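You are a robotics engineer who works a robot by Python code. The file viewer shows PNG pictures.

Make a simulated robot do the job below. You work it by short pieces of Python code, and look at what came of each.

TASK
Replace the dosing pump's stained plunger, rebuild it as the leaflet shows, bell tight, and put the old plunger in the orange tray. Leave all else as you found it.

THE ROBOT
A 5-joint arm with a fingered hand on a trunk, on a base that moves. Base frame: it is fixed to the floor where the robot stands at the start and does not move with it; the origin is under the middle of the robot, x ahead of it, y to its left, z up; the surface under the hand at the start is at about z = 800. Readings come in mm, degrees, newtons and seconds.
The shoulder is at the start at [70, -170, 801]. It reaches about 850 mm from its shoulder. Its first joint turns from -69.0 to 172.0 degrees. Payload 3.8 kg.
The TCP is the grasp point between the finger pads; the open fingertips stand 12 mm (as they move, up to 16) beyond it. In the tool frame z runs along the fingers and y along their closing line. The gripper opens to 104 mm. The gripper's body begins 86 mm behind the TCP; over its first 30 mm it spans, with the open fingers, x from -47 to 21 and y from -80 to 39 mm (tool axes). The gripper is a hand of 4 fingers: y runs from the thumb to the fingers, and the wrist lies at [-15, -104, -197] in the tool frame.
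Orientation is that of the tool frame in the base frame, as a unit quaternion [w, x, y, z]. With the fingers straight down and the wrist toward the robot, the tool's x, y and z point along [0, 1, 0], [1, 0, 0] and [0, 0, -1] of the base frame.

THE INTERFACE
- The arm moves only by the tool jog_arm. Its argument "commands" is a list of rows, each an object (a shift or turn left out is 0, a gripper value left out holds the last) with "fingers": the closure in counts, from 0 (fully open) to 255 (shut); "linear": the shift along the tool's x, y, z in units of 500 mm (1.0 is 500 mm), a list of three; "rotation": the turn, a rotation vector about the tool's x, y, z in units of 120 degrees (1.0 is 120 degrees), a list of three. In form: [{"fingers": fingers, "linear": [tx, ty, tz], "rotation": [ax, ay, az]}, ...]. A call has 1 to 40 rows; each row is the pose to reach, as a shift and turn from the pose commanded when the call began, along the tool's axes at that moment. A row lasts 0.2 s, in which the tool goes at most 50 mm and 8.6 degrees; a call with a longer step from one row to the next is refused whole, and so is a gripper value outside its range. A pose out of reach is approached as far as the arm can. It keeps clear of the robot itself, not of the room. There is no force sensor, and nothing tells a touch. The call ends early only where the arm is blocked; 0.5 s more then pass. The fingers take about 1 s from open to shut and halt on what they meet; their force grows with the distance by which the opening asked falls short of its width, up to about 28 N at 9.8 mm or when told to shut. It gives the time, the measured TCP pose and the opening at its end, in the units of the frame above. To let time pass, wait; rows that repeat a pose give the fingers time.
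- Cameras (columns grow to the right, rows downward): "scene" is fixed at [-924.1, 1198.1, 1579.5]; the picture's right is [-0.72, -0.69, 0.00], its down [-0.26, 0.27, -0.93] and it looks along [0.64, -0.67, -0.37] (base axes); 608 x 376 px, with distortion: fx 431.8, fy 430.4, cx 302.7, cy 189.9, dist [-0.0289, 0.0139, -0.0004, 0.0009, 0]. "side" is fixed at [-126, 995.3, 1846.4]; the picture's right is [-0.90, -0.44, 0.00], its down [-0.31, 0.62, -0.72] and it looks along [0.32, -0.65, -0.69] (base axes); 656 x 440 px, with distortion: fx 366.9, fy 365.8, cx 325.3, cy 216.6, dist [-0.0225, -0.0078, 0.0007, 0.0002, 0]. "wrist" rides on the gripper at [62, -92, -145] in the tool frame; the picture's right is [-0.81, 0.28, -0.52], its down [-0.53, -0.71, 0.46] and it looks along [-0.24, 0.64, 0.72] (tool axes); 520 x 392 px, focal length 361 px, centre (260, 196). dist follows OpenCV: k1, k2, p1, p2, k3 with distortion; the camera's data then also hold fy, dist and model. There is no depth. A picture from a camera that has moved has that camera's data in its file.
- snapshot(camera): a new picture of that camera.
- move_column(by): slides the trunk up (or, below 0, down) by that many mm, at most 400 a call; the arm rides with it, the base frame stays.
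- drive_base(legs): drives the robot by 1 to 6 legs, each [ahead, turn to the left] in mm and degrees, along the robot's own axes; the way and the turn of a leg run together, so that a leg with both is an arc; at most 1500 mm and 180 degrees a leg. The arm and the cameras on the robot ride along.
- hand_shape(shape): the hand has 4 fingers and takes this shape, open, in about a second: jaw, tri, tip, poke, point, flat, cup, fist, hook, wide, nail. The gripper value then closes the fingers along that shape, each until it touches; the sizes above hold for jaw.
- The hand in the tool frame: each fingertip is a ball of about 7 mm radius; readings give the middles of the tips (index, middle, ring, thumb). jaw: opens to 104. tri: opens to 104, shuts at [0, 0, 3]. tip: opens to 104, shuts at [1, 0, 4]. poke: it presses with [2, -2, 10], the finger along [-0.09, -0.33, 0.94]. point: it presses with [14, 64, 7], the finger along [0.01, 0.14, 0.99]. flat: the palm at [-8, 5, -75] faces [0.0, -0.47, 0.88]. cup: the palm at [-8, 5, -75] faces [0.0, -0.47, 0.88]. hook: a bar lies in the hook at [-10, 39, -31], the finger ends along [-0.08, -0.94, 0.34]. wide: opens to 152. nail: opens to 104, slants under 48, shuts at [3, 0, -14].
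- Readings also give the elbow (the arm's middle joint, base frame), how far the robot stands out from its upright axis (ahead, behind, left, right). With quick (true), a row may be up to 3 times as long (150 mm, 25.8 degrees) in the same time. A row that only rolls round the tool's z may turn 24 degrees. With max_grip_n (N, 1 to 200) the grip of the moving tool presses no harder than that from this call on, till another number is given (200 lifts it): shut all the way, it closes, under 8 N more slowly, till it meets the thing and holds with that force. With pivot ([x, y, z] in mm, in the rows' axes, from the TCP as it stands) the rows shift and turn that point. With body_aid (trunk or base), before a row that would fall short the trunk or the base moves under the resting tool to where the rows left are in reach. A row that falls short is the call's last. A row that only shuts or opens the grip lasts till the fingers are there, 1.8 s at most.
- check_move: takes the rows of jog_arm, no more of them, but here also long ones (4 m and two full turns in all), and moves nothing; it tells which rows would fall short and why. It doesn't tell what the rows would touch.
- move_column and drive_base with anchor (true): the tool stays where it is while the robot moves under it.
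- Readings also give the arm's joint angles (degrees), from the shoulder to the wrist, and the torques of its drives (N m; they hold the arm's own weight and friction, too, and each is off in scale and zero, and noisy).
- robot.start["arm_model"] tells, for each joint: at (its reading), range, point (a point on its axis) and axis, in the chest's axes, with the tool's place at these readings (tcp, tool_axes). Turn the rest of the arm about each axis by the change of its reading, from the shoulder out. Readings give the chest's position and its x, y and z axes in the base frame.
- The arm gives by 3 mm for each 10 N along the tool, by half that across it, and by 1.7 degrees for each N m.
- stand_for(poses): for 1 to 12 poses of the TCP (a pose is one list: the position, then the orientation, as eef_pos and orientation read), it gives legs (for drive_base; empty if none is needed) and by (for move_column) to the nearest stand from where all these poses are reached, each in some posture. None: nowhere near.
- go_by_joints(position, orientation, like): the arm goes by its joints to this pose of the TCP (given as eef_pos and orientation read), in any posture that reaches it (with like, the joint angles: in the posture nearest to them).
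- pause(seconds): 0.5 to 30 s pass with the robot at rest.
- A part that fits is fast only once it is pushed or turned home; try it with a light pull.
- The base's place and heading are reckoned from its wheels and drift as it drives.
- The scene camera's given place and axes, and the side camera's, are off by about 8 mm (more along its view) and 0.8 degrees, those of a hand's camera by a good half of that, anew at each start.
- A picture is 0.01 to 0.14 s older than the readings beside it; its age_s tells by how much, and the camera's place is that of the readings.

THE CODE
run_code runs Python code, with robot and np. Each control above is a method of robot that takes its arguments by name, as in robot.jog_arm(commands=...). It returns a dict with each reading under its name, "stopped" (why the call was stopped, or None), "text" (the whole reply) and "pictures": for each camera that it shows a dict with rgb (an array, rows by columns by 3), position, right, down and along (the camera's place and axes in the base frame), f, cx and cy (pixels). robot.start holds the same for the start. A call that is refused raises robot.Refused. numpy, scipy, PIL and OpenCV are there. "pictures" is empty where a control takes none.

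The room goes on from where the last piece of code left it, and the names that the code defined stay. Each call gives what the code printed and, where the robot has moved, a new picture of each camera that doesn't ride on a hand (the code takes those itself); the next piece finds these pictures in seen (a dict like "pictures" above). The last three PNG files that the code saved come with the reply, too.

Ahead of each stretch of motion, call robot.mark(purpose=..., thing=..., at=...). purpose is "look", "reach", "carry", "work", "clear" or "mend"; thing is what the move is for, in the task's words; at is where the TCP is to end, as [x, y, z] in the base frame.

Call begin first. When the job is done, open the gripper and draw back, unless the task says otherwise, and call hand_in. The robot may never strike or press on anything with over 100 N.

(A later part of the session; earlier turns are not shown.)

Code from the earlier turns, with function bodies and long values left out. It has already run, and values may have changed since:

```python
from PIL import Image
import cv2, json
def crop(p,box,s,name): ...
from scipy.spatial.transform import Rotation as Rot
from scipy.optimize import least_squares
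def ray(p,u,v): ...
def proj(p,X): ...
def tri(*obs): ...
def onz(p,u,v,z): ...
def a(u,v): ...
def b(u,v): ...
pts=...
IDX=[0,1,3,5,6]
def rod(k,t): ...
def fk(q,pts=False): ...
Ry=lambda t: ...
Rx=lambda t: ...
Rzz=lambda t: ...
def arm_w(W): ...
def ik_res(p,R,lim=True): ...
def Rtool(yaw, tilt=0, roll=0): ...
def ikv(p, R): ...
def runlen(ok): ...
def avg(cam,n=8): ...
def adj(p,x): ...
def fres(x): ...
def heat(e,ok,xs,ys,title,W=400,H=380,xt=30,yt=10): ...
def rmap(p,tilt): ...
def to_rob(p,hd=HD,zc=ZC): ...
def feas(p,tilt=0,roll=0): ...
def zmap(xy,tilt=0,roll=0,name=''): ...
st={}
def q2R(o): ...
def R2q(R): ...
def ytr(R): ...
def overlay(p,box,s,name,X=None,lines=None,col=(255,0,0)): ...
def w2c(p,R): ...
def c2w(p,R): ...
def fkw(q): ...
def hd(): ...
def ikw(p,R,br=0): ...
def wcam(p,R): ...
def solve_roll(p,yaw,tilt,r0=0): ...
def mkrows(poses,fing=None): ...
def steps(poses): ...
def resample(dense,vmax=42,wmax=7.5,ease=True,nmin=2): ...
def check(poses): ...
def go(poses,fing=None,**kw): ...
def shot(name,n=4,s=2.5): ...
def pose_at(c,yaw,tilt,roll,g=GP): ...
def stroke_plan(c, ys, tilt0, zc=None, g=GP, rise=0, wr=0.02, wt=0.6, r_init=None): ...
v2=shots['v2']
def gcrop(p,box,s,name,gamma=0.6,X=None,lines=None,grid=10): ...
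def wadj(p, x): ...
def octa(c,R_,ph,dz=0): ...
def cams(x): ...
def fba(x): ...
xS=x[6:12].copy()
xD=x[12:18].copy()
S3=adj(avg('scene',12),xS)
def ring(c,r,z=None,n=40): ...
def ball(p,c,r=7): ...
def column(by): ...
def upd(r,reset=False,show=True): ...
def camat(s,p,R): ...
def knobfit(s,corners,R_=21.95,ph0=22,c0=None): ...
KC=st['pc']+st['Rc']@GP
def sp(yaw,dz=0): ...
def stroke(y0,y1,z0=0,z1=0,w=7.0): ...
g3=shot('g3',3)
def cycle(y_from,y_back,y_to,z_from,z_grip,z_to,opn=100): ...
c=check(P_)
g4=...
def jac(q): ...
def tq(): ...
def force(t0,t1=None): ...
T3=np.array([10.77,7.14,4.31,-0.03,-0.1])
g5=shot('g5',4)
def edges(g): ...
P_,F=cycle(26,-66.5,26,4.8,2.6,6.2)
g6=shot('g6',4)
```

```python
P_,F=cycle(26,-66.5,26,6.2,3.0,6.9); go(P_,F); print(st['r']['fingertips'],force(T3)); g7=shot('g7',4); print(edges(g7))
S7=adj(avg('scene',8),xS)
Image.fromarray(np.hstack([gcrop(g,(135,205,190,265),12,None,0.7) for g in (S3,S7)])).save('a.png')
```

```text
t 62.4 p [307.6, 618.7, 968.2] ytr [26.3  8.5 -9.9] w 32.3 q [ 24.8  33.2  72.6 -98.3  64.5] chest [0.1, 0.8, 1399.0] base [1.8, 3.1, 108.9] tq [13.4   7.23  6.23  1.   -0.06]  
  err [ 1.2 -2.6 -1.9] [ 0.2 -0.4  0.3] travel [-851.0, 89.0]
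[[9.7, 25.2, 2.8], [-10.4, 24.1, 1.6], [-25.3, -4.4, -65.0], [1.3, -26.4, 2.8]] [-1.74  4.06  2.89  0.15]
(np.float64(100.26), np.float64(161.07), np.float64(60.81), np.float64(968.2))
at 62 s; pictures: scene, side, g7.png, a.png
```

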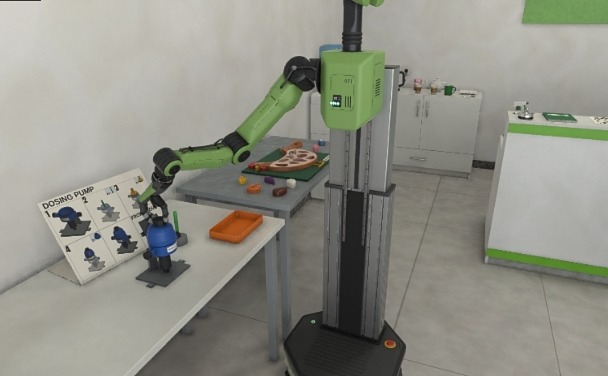

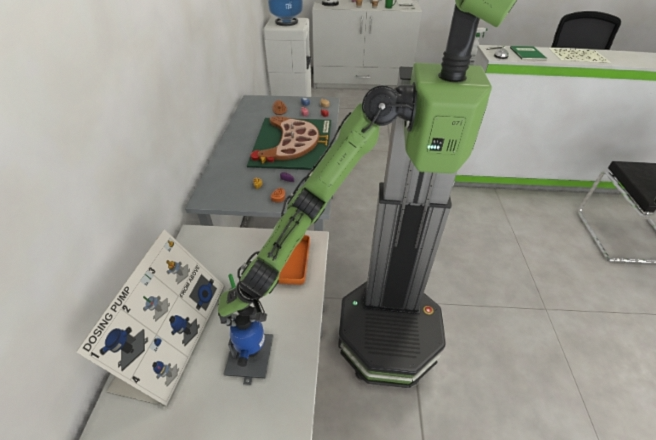

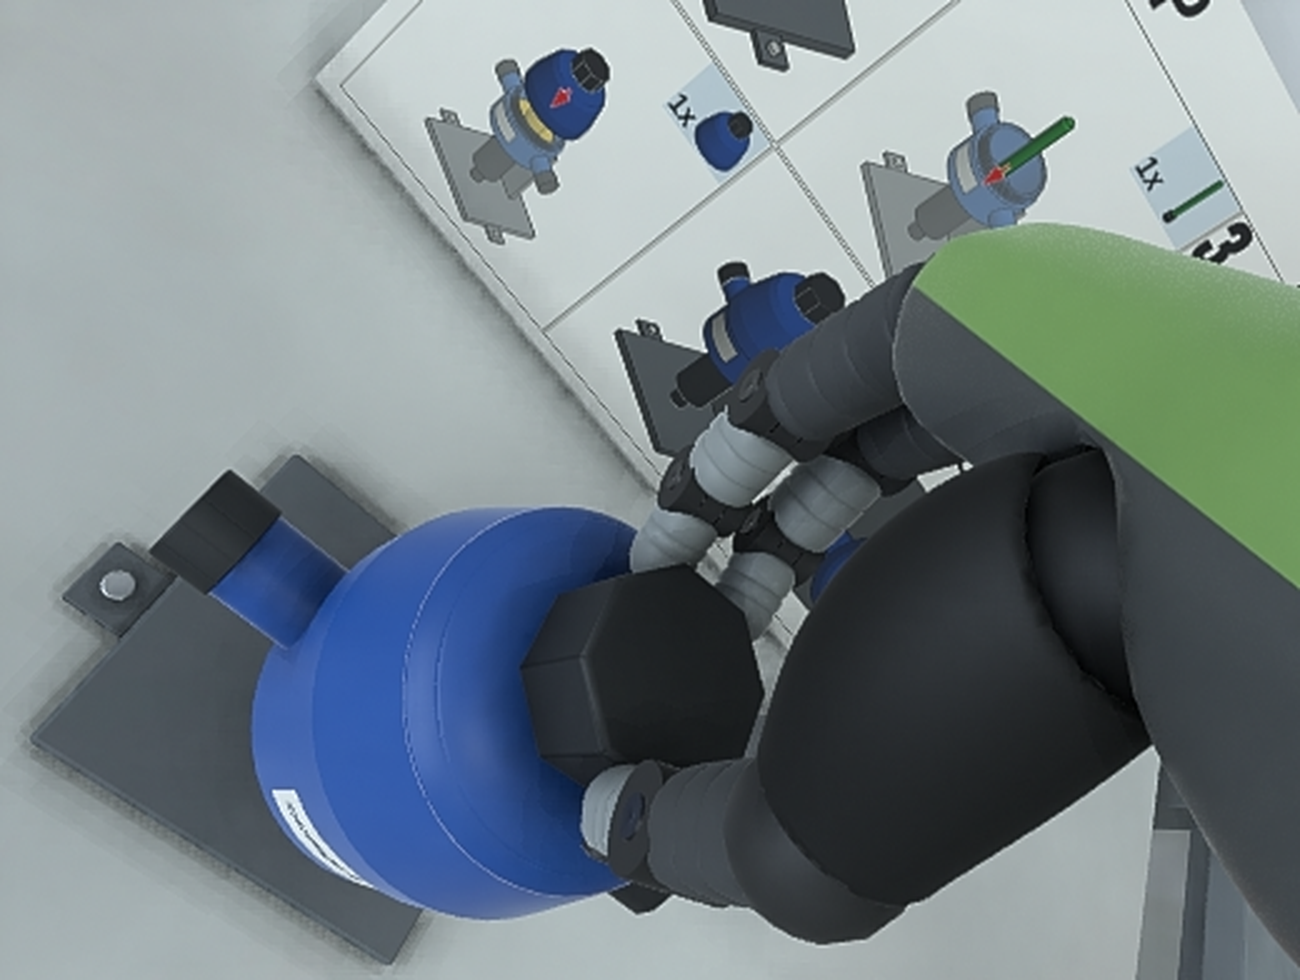

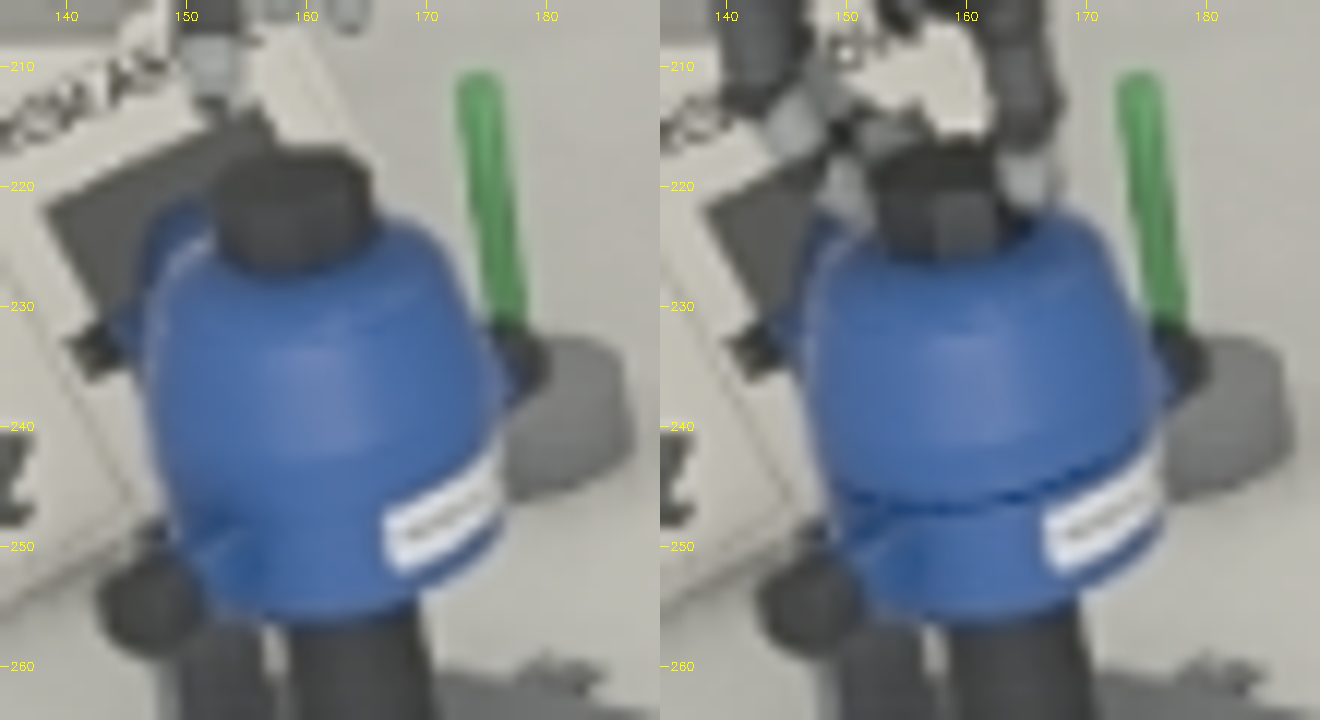

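```python
def bellrise(Sx):
    # vertical shift of the bell's right-hand shoulder outline against the first picture, in mm
    def prof(p): 
        im=p['rgb'].astype(float); return (im[...,2]-im[...,0])
    g=lambda p:np.clip((prof(p)[219:232,168:172]+8)/75,0,1).sum(0).mean()
    d=(S3['rgb'].astype(float)[244:250,156:163].sum(2)/S3['rgb'].astype(float)[251:254,156:163].sum(2).mean()-Sx['rgb'].astype(float)[244:250,156:163].sum(2)/Sx['rgb'].astype(float)[251:254,156:163].sum(2).mean()).sum(0).mean()
    return round((g(Sx)-g(S3))*3.5,2),round(d,3)
print(bellrise(S7))
P_,F=cycle(26,-66.5,26,6.9,3.7,7.8); go(P_,F); print(st['r']['fingertips'],force(T3)); g8=shot('g8',4); print(edges(g8))
S8=adj(avg('scene',8),xS); print(bellrise(S8))
Image.fromarray(np.hstack([gcrop(g,(135,205,190,265),12,None,0.7) for g in (S7,S8)])).save('a.png')
```

```text
(np.float64(3.31), np.float64(0.333))
t 70.6 p [307.4, 618.9, 968.2] ytr [26.3  8.5 -9.9] w 32.1 q [ 24.8  33.2  72.7 -98.5  64.6] chest [0.1, 1.4, 1399.0] base [1.8, 3.1, 108.9] tq [14.7   7.75  6.72  1.09  0.02]  
  err [ 1.  -2.4 -2.8] [ 0.2 -0.4  0.3] travel [-851.0, 89.0]
[[8.9, 26.7, 3.6], [-8.9, 25.3, 4.4], [-25.0, -4.2, -66.0], [0.1, -26.3, 2.6]] [-1.82  4.56  4.78  0.08]
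(np.float64(100.53), np.float64(162.0), np.float64(61.47), np.float64(968.2))
(np.float64(4.01), np.float64(0.372))
at 71 s; pictures: scene, side, g8.png, a.png
```

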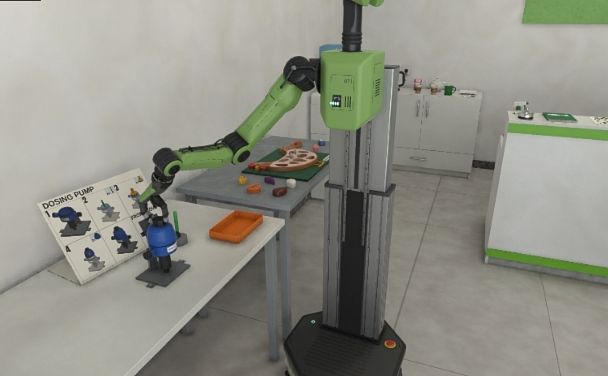

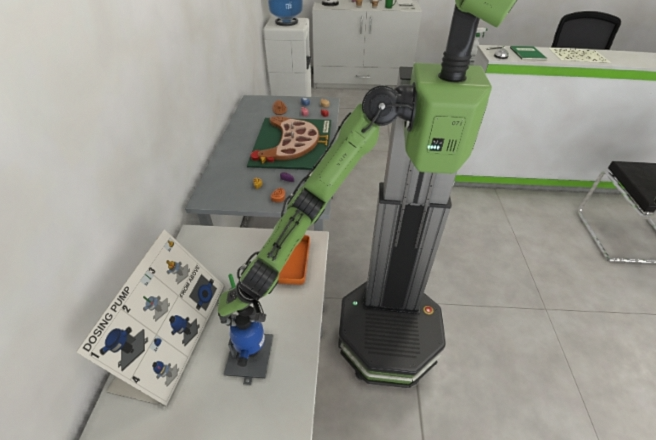

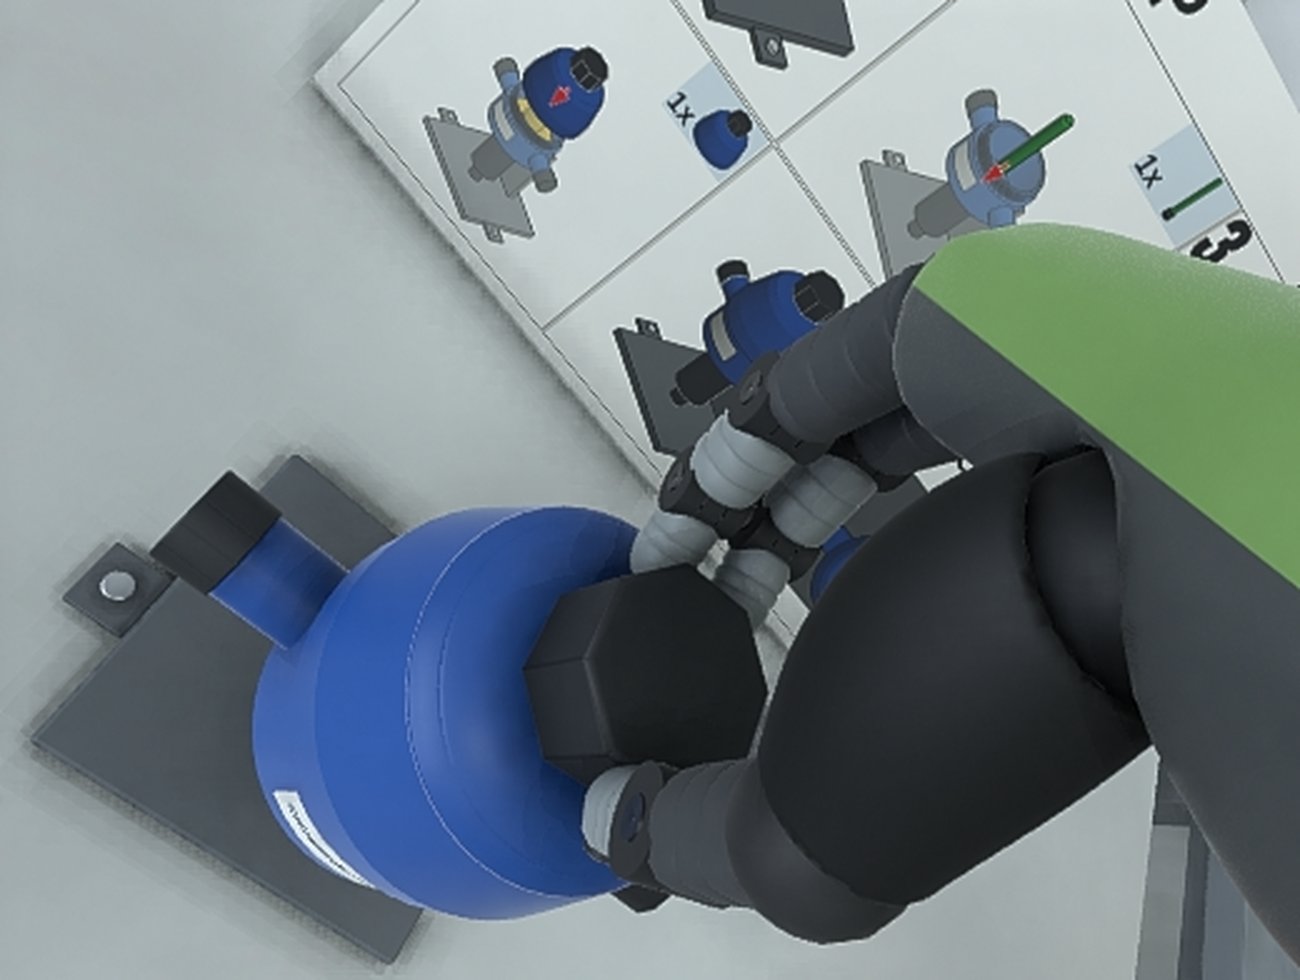

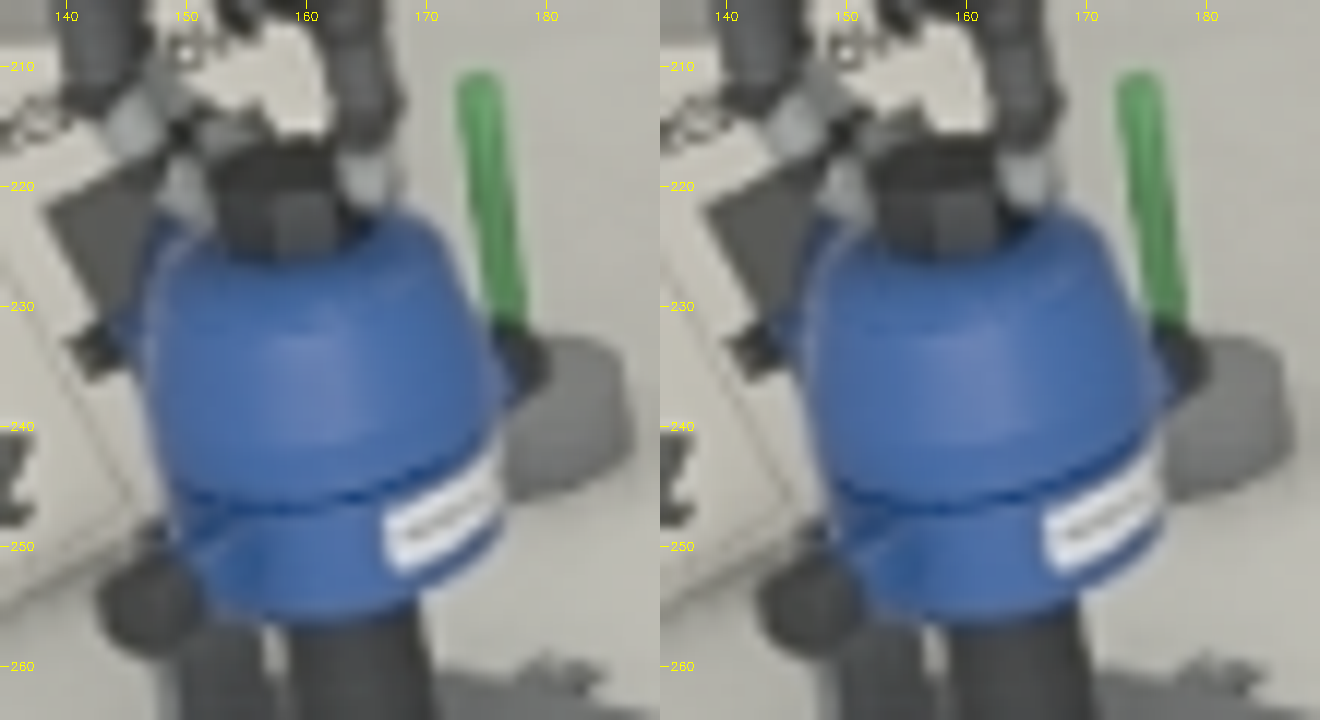

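```python
ang=520; last=4.01; zto=7.8
for k in range(3):
    zg=ang/360*3-0.3; P_,F=cycle(26,-66.5,26,zto,zg,zg+3.9); zto=zg+3.9; go(P_,F); ang+=90
    g9=shot('g9',3); S9=adj(avg('scene',8),xS); br=bellrise(S9); print(ang,br,edges(g9),force(T3))
    if st['r']['stopped'] or abs(br[0]-last-0.7)>0.6: break
    last=br[0]
Image.fromarray(np.hstack([gcrop(g,(135,205,190,265),12,None,0.7) for g in (S8,S9)])).save('a.png')
```

```text
t 78.4 p [306.4, 618.1, 968.5] ytr [ 26.1   8.7 -10. ] w 33.0 q [ 24.9  33.1  72.5 -98.6  64.6] chest [-0.1, 0.8, 1399.0] base [1.8, 3.1, 108.9] tq [14.65  8.28  5.94  1.05 -0.04]  
  err [-0.  -3.2 -2.7] [-0.  -0.3  0.1] travel [-851.0, 89.0]
610 (np.float64(4.29), np.float64(0.522)) (np.float64(100.46), np.float64(164.05), np.float64(63.59), np.float64(968.5)) [0.05 4.53 3.43 0.13]
t 86.9 p [307.7, 618.8, 969.6] ytr [26.3  8.4 -9.8] w 30.2 q [ 24.8  33.3  72.9 -98.5  64.5] chest [0.1, 0.8, 1399.0] base [1.8, 3.1, 108.9] tq [14.46  6.98  5.77  0.92 -0.12]  
  err [ 1.3 -2.5 -2.3] [ 0.3 -0.4  0.3] travel [-851.0, 89.0]
700 (np.float64(5.39), np.float64(0.599)) (np.float64(99.25), np.float64(161.0), np.float64(61.75), np.float64(969.6)) [-1.52  3.68  2.52  0.19]
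t 95.2 p [307.2, 619.1, 969.6] ytr [ 26.4   8.4 -10. ] w 32.4 q [ 24.9  33.2  72.8 -98.5  64.4] chest [-0.1, 0.8, 1399.0] base [1.8, 3.1, 108.9] tq [15.04  7.85  6.82  0.91  0.07]  
  err [ 0.8 -2.2 -3.1] [ 0.1 -0.5  0.4] travel [-851.0, 89.0]
790 (np.float64(6.24), np.float64(0.686)) (np.float64(100.27), np.float64(163.0), np.float64(62.73), np.float64(969.6)) [-2.1   3.86  5.8  -0.01]
at 95 s; pictures: scene, side, g9.png, a.png
```

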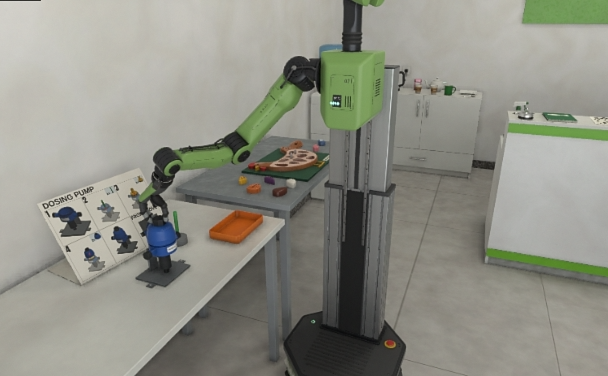

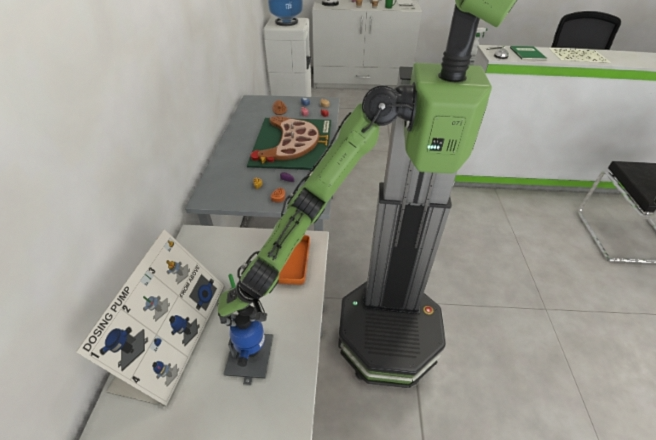

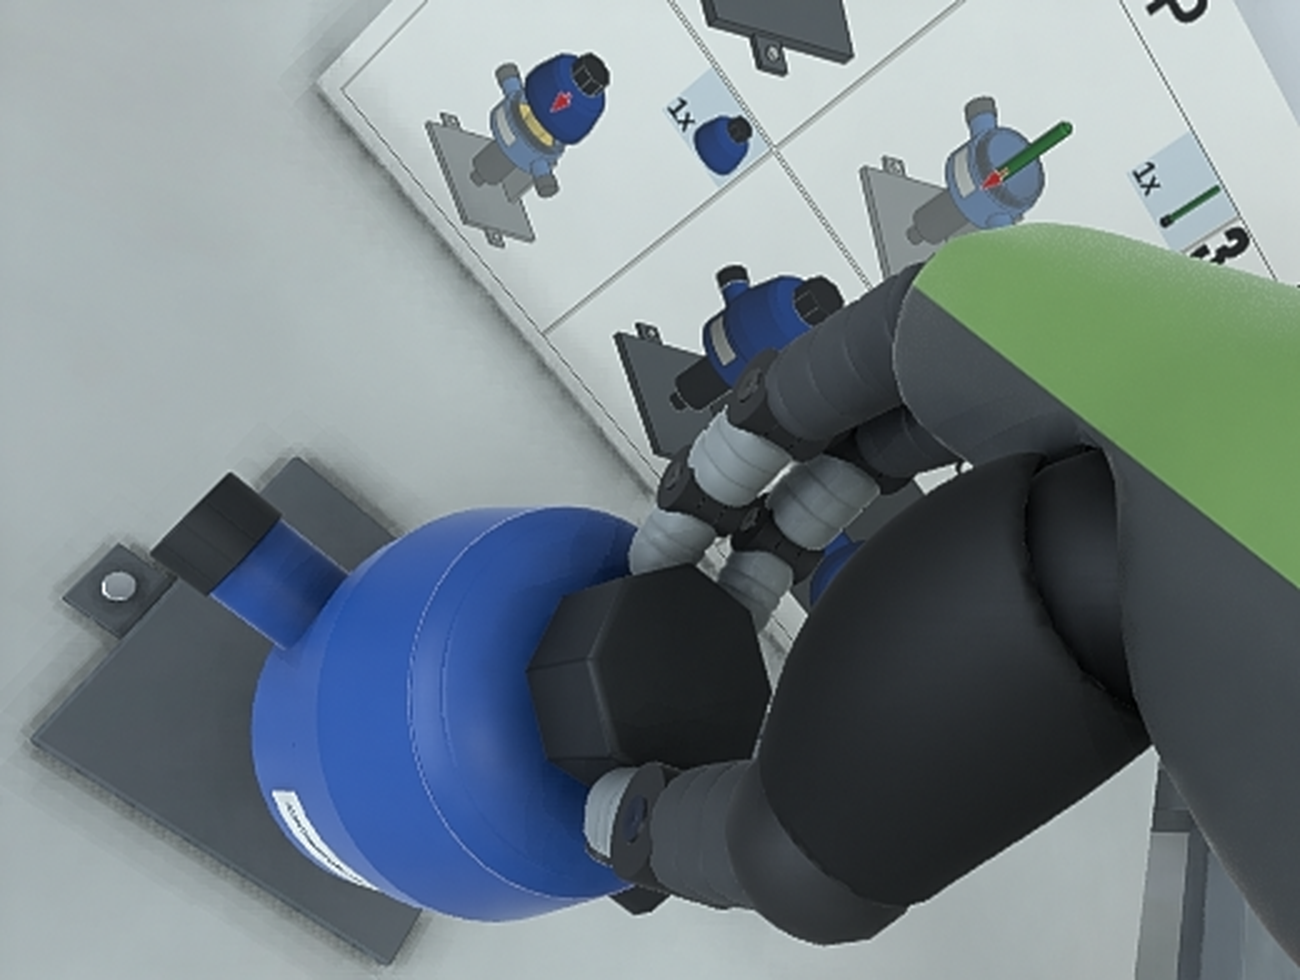

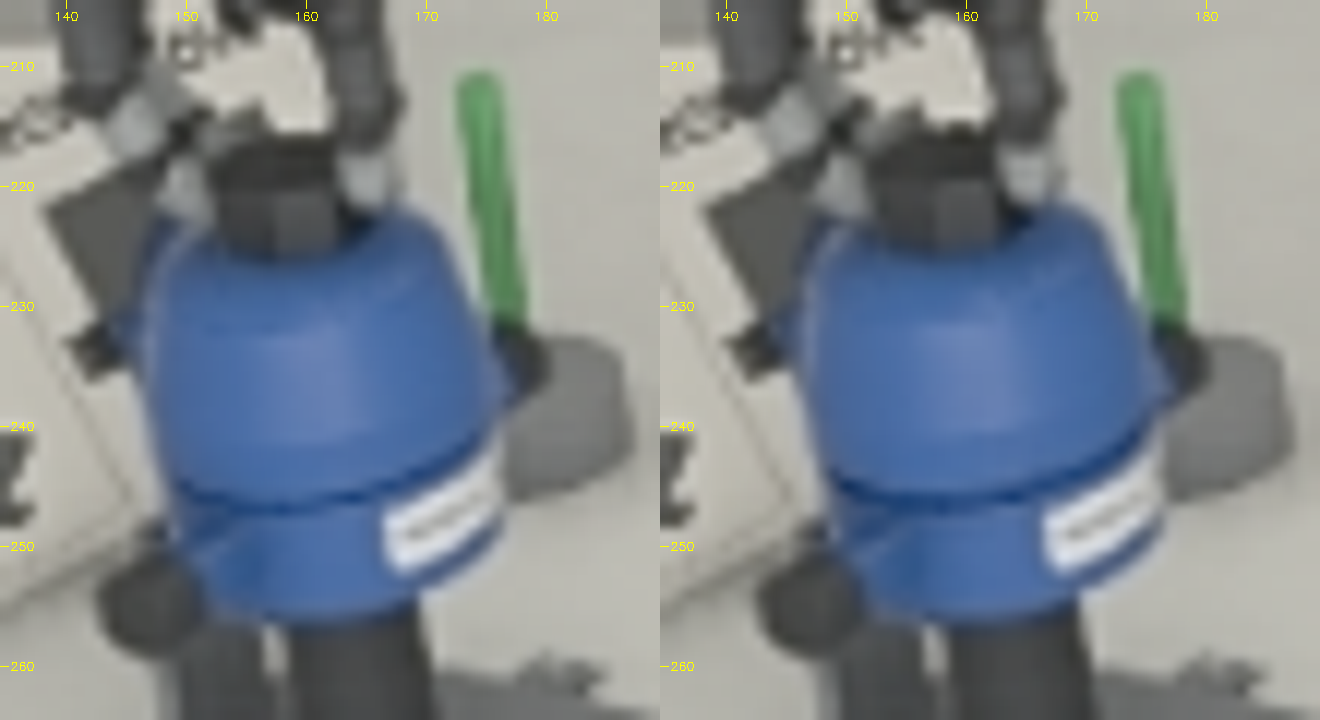

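```python
last=6.24
for k in range(2):
    zg=ang/360*3-0.6; P_,F=cycle(26,-66.5,26,zto,zg,zg+4.4); zto=zg+4.4; go(P_,F); ang+=90
    g9=shot('g9',3); S10=adj(avg('scene',8),xS); br=bellrise(S10); print(ang,br,edges(g9),force(T3))
    if st['r']['stopped'] or abs(br[0]-last-0.7)>0.55: break
    last=br[0]
Image.fromarray(np.hstack([gcrop(g,(135,205,190,265),12,None,0.7) for g in (S9,S10)])).save('a.png')
```

```text
t 103.5 p [307.4, 618.3, 971.1] ytr [26.3  8.6 -9.9] w 32.5 q [ 25.   33.2  72.8 -98.8  64.4] chest [0.6, 0.9, 1399.0] base [1.8, 3.1, 108.9] tq [15.05  7.44  6.4   0.78 -0.08]  
  err [ 1.  -3.  -2.5] [ 0.1 -0.3  0.3] travel [-851.0, 89.0]
880 (np.float64(6.7), np.float64(0.773)) (np.float64(99.3), np.float64(162.0), np.float64(62.7), np.float64(971.1)) [-2.05  3.05  5.05  0.12]
t 112.0 p [306.2, 622.1, 971.9] ytr [26.3  8.6 -9.8] w 33.5 q [ 25.6  33.2  72.5 -98.9  64.2] chest [-0.1, -0.3, 1400.7] base [1.7, 3.2, 109.0] tq [ 9.77  5.89  4.19 -0.51 -0.23]  
  err [-0.2  0.8 -2.5] [ 0.2 -0.3  0.3] travel [-851.0, 89.0]
970 (np.float64(9.15), np.float64(1.021)) (np.float64(104.09), np.float64(164.48), np.float64(60.4), np.float64(971.9)) [-1.87 -2.47 -0.15  0.05]
at 112 s; pictures: scene, side, g9.png, a.png
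```

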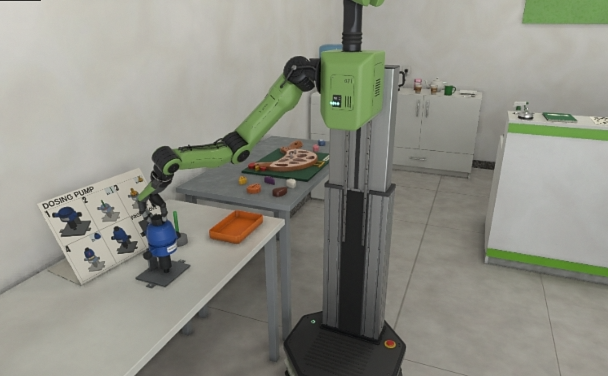

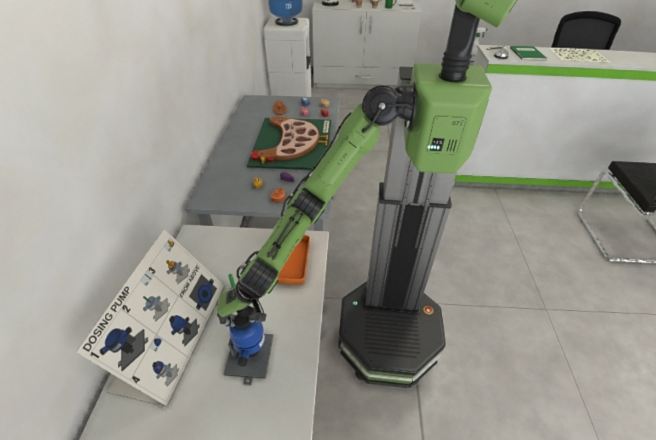

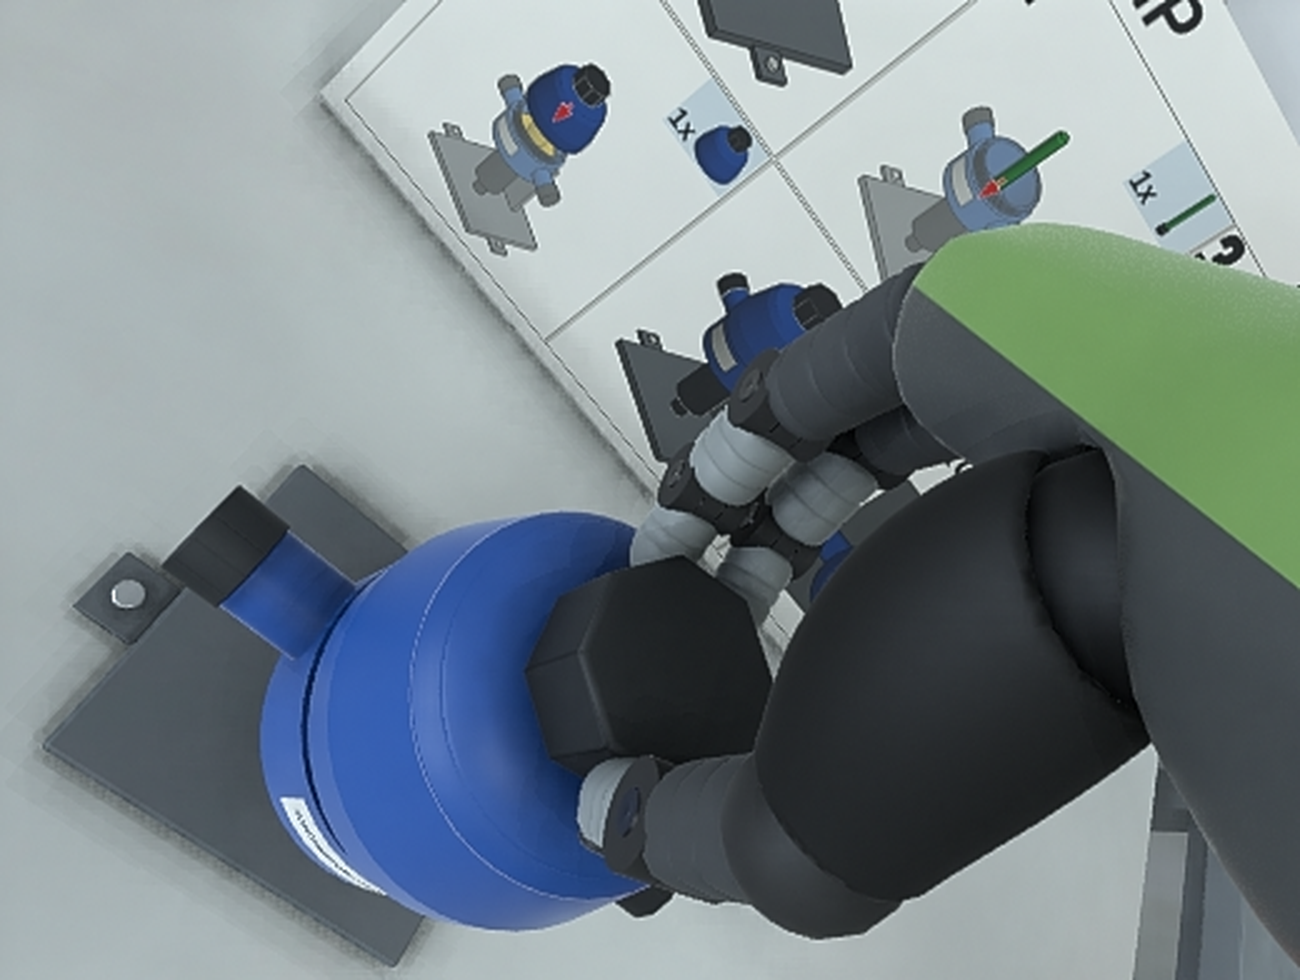

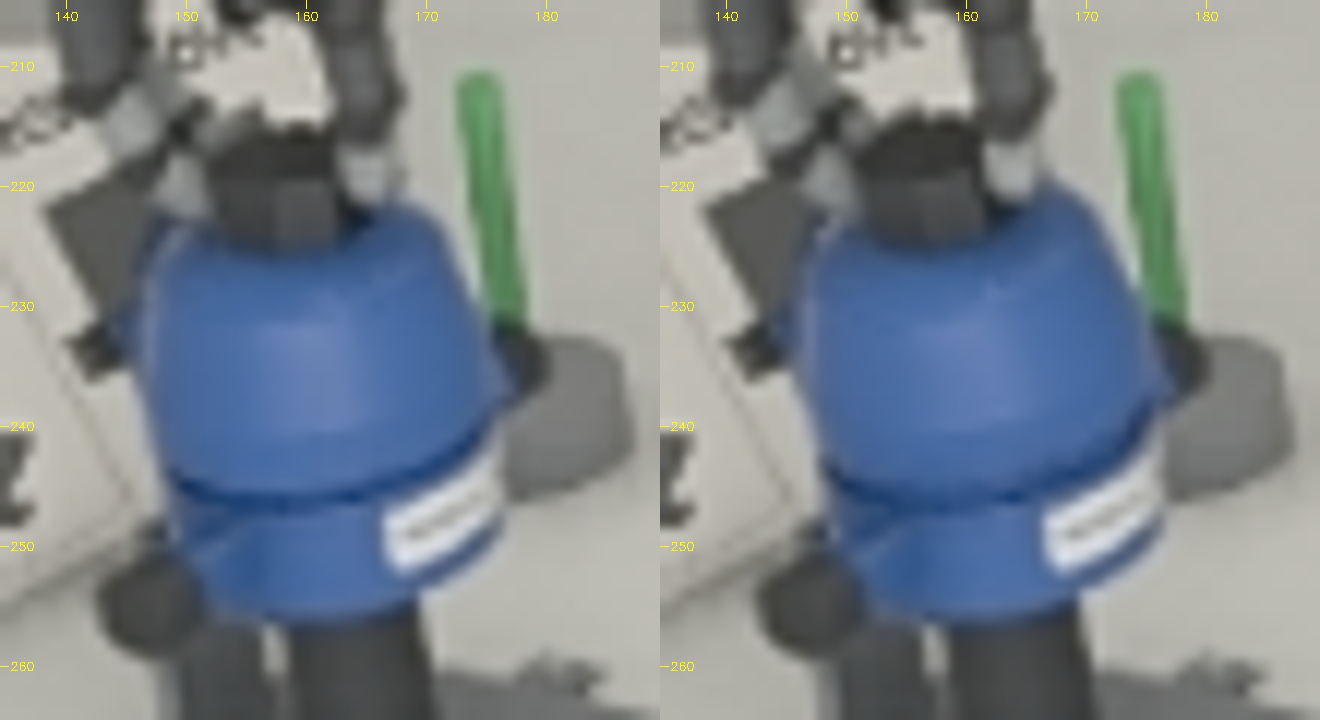

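```python
PB=np.array([270.5,434.5]); PP_=np.array([383,437.])
robot.mark(purpose='carry',thing='bell (lift off and park on the table)',at=[270,434,835])
column(72); b1=shot('b1',8); S11=adj(avg('scene',8),xS); D11=adj(avg('side',8),xD); print(force(T3))
gcrop(S11,(125,180,200,290),10,'a.png',0.7)
yaws=np.arange(-200,60,1.); RZ=np.array([Rzz(np.radians(y)) for y in yaws]); zs=np.arange(-720,0,4.)
def zmap0(xy,tilt=0,roll=0,name=''):
    PP=np.array([[xy[0],xy[1],z] for z in zs],float); q,e,ok=ikv(PP[:,None],(RZ@Rtool(0,tilt,roll))[None])[0]
    return heat(e,ok,yaws,zs,name+str(np.round(xy[:2])),yt=100,W=320,H=330)
Image.fromarray(np.vstack([np.hstack([zmap0(to_rob(p,h),name=n) for n,p in dict(pump=(305,622,0),new=(475,473,0),tray=(393,247,0),bell=(*PB,0),pis=(*PP_,0)).items()]) for h in (90,80,70)])).save('b.png')
```

```text
t 113.4 p [303.6, 621.6, 1044.2] ytr [ 26.2   8.8 -10.1] w 33.2 q [ 25.8  33.2  72.4 -99.2  64.1] chest [0.7, 0.7, 1471.2] base [1.8, 3.1, 109.0] tq [11.3   7.27  4.97 -0.02 -0.05]  
  err [-2.8  0.3 -2.2] travel [-923.0, 17.0]
[-0.86 -0.    1.87 -0.05]
at 113 s; pictures: scene, side, b1.png, a.png, b.png
```

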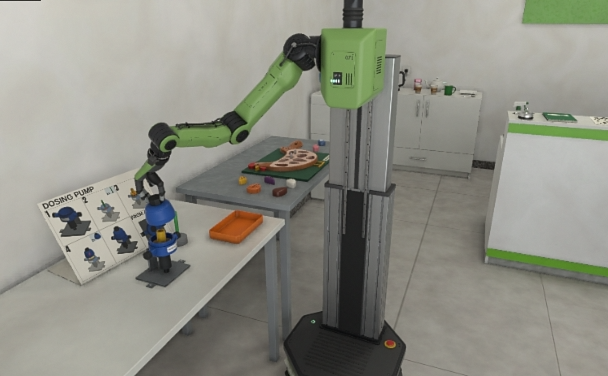

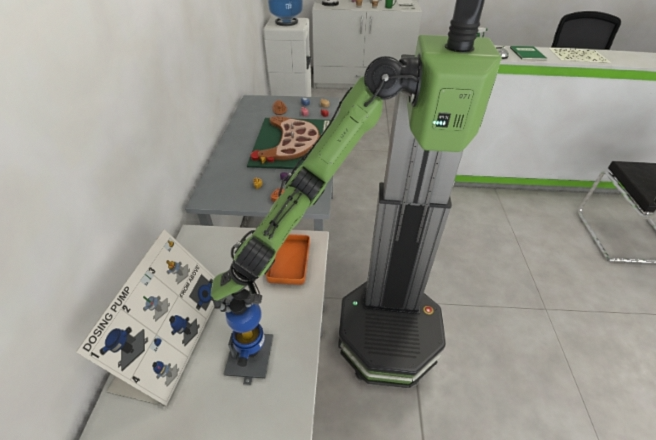

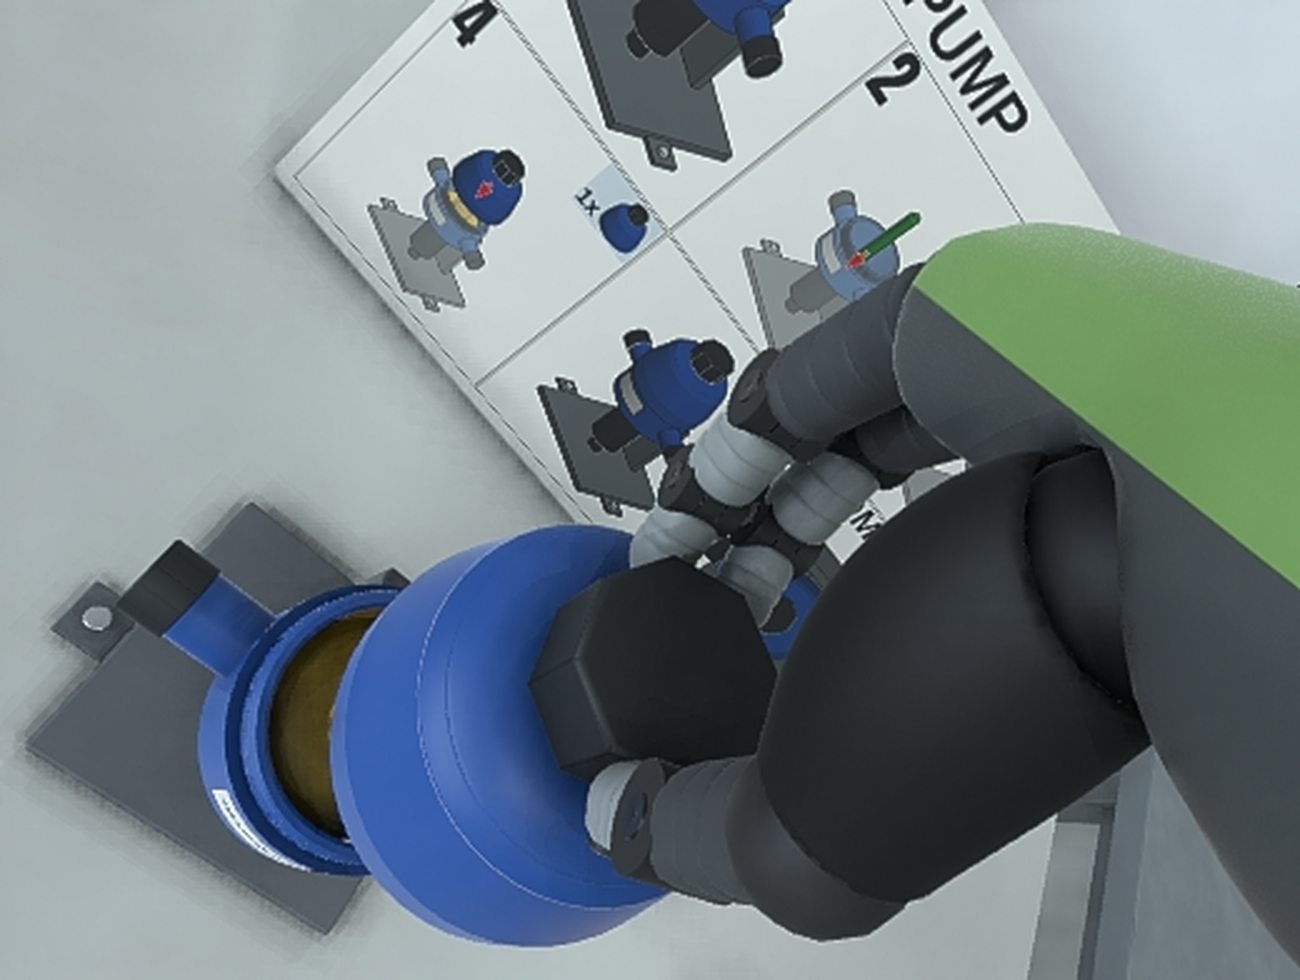

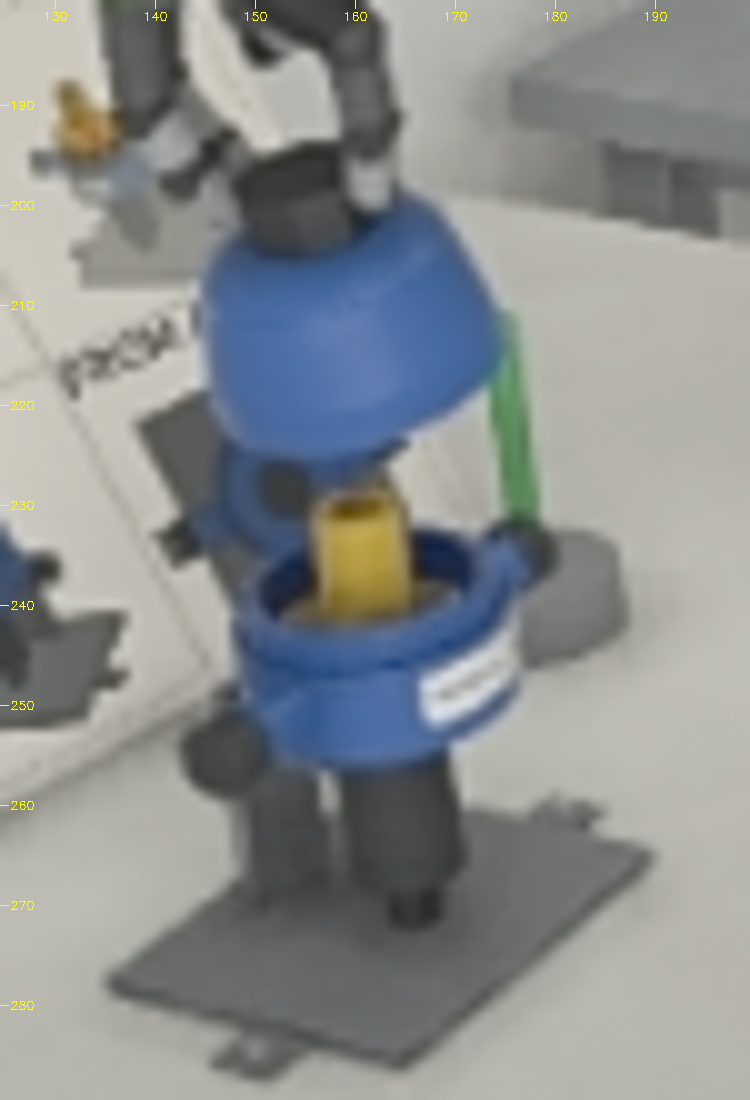

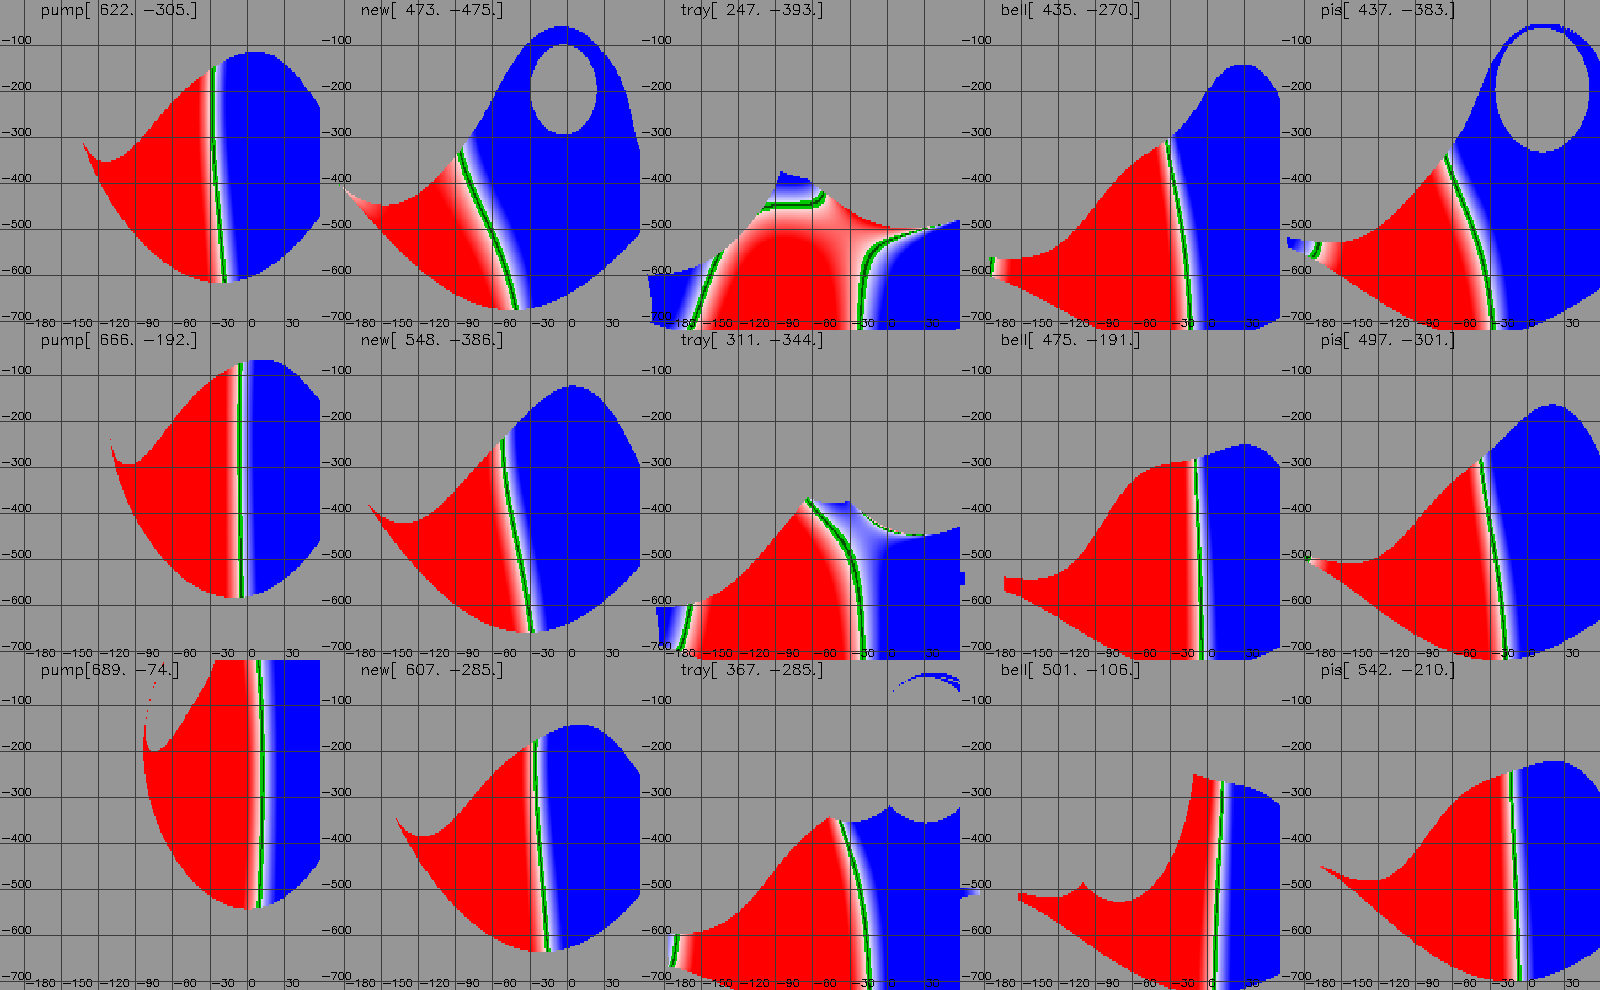

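```python
def ringres(c,ctr,ax,r,uv):
    # distance (mm) of pixel rays from a circle, measured in the circle's plane
    out=[]
    for u,v in uv:
        o,d=ray(c,u,v); t=((ctr-o)@ax)/(d@ax); out.append(np.linalg.norm(o+t*d-ctr)-r)
    return np.array(out)
px=lambda L,s=2.5:np.array(L,float)/s-0.5
cv2_=camat(v2,v2['tp'],v2['tR']); K2=np.array([305,622.2,967.4]); up=np.array([0,0,1.])
line2=px([(388,750),(394,700),(420,645),(400,810),(440,858),(490,885),(560,895)])
r=least_squares(lambda x:ringres(cv2_,K2-up*x[0],up,x[1],line2),[28,38]); print('ring',r.x,r.fun.round(1)); RING=r.x
gcrop(b1,(110,190,330,392),5,'a.png',0.6)
```

```text
ring [40.01888875 39.98231117] [-0.1 -0.5 -0.6  0.8  0.  -0.4  0.8]
at 113 s; pictures: a.png
```

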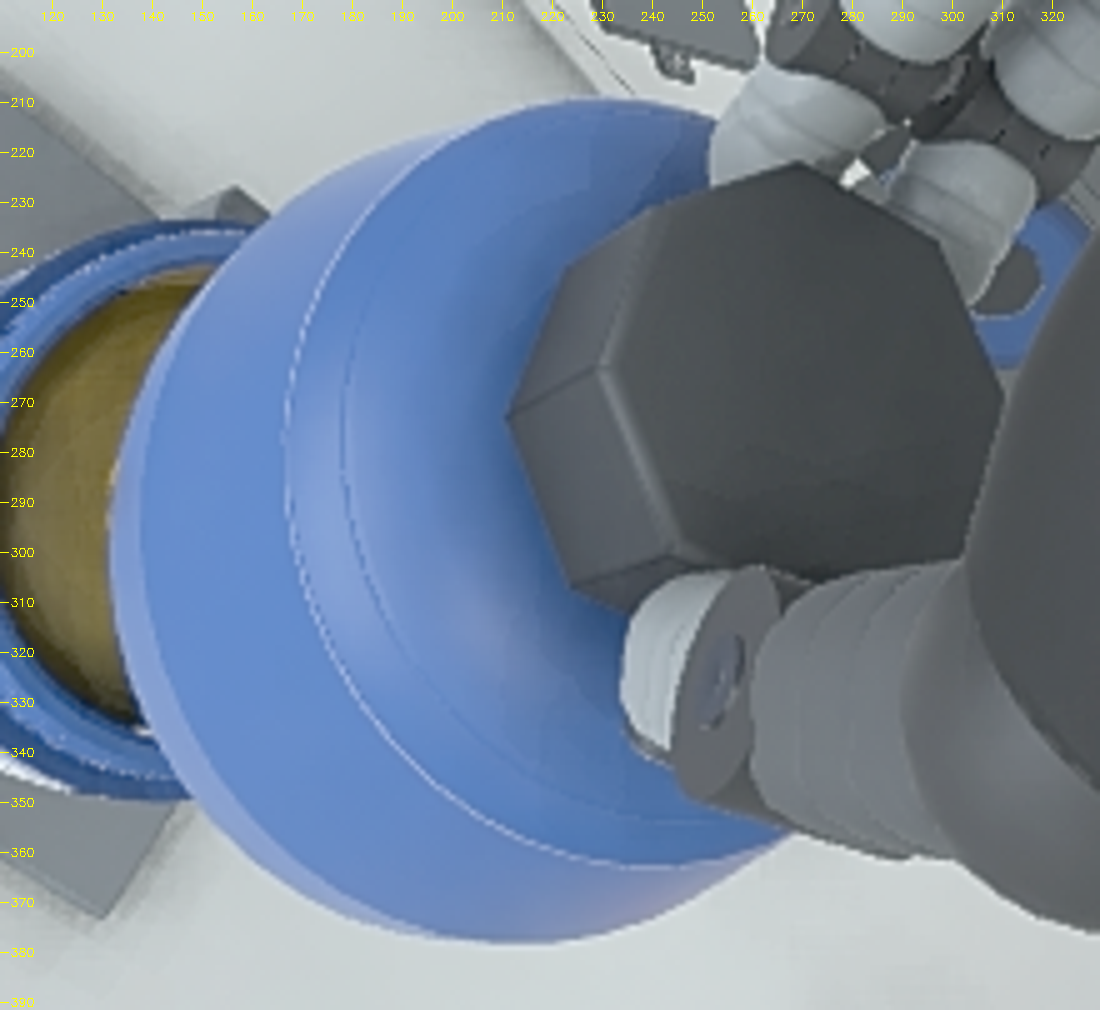

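```python
def toolcam(s): return camat(s,np.zeros(3),np.eye(3))
def bellfit(s,top,bot,rim=(),x0=None):
    c=toolcam(s)
    def model(x):
        Rb=Rot.from_rotvec([x[3],x[4],0]).as_matrix(); O=octa((0,0,0),21.95,x[5])
        return x[:3]+O@Rb.T, x[:3]+(O+[0,0,20])@Rb.T, Rb[:,2]
    x0=np.array([1,-2,-4,-.1,0,22.5,71,46.5]) if x0 is None else x0; T_,B_,_=model(x0)
    ot=[int(np.argmin(np.linalg.norm(proj(c,T_)-t,axis=1))) for t in top]; ob=[int(np.argmin(np.linalg.norm(proj(c,B_)-t,axis=1))) for t in bot]
    def f(x):
        T_,B_,ax=model(x); r=[(proj(c,T_[ot])-top).ravel(),(proj(c,B_[ob])-bot).ravel(),[(x[6]-71)/2,(x[7]-46.5)/.5]]
        if len(rim): r.append(ringres(c,x[:3]+ax*x[6],ax,x[7],rim)*1.5)
        return np.concatenate(r)
    r=least_squares(f,x0); return r.x[:3],model(r.x)[2],r
bt,bax,r=bellfit(b1,[(239.5,231),(269.2,221.6),(297,237.7),(310.5,270),(244.5,301),(229.8,263)],[(210.7,272.5),(223.5,306.7),(222.5,243.5)],[(131.3,295),(134,275),(140,333),(150,351),(180,372.5),(215,378.2),(146,253.5)])
print(r.x.round(2),r.fun.round(1),bax.round(3),'world',(st['R']@bax).round(3))
# test on the upright bell
t_,a_,r=bellfit(g3,[(251.5,233.5),(279.5,228.5),(303.5,248.5),(239,266),(247,306)],[(213.5,269.5),(221.5,306),(228,241)],x0=np.array([-1,-4,-5,-.15,-.15,22.5,71,46.5])); print(r.x.round(2),(g3['tR']@a_).round(3))
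print('table z',[tri((Sc_,*s_),(Dc_,*d_)) for Sc_,Dc_ in [(S11,D11)] for s_,d_ in [(pts['table corner near'][0][1:],pts['table corner near'][1][1:])]])
```

```text
[ 2.77 -2.63 -6.46 -0.09  0.02 18.93 71.22 46.51] [ 1.6 -0.4 -0.1  0.1 -0.5  0.1 -0.1 -0.4 -0.6 -0.3 -0.6  0.2  0.   0.7  0.2  0.7  0.1 -0.6  0.1  0.   0.6  0.9 -0.4  0.2 -0.6  0.4 -0.9] [0.022 0.09  0.996] world [ 0.013 -0.164 -0.986]
[-0.69 -4.79 -6.4  -0.14  0.19 23.43 71.   46.5 ] [-0.025  0.025 -0.999]
table z [(array([327.9,  42.5, 759.9]), [0.4, 0.4])]
at 113 s; pictures: none, as the robot has not moved
```

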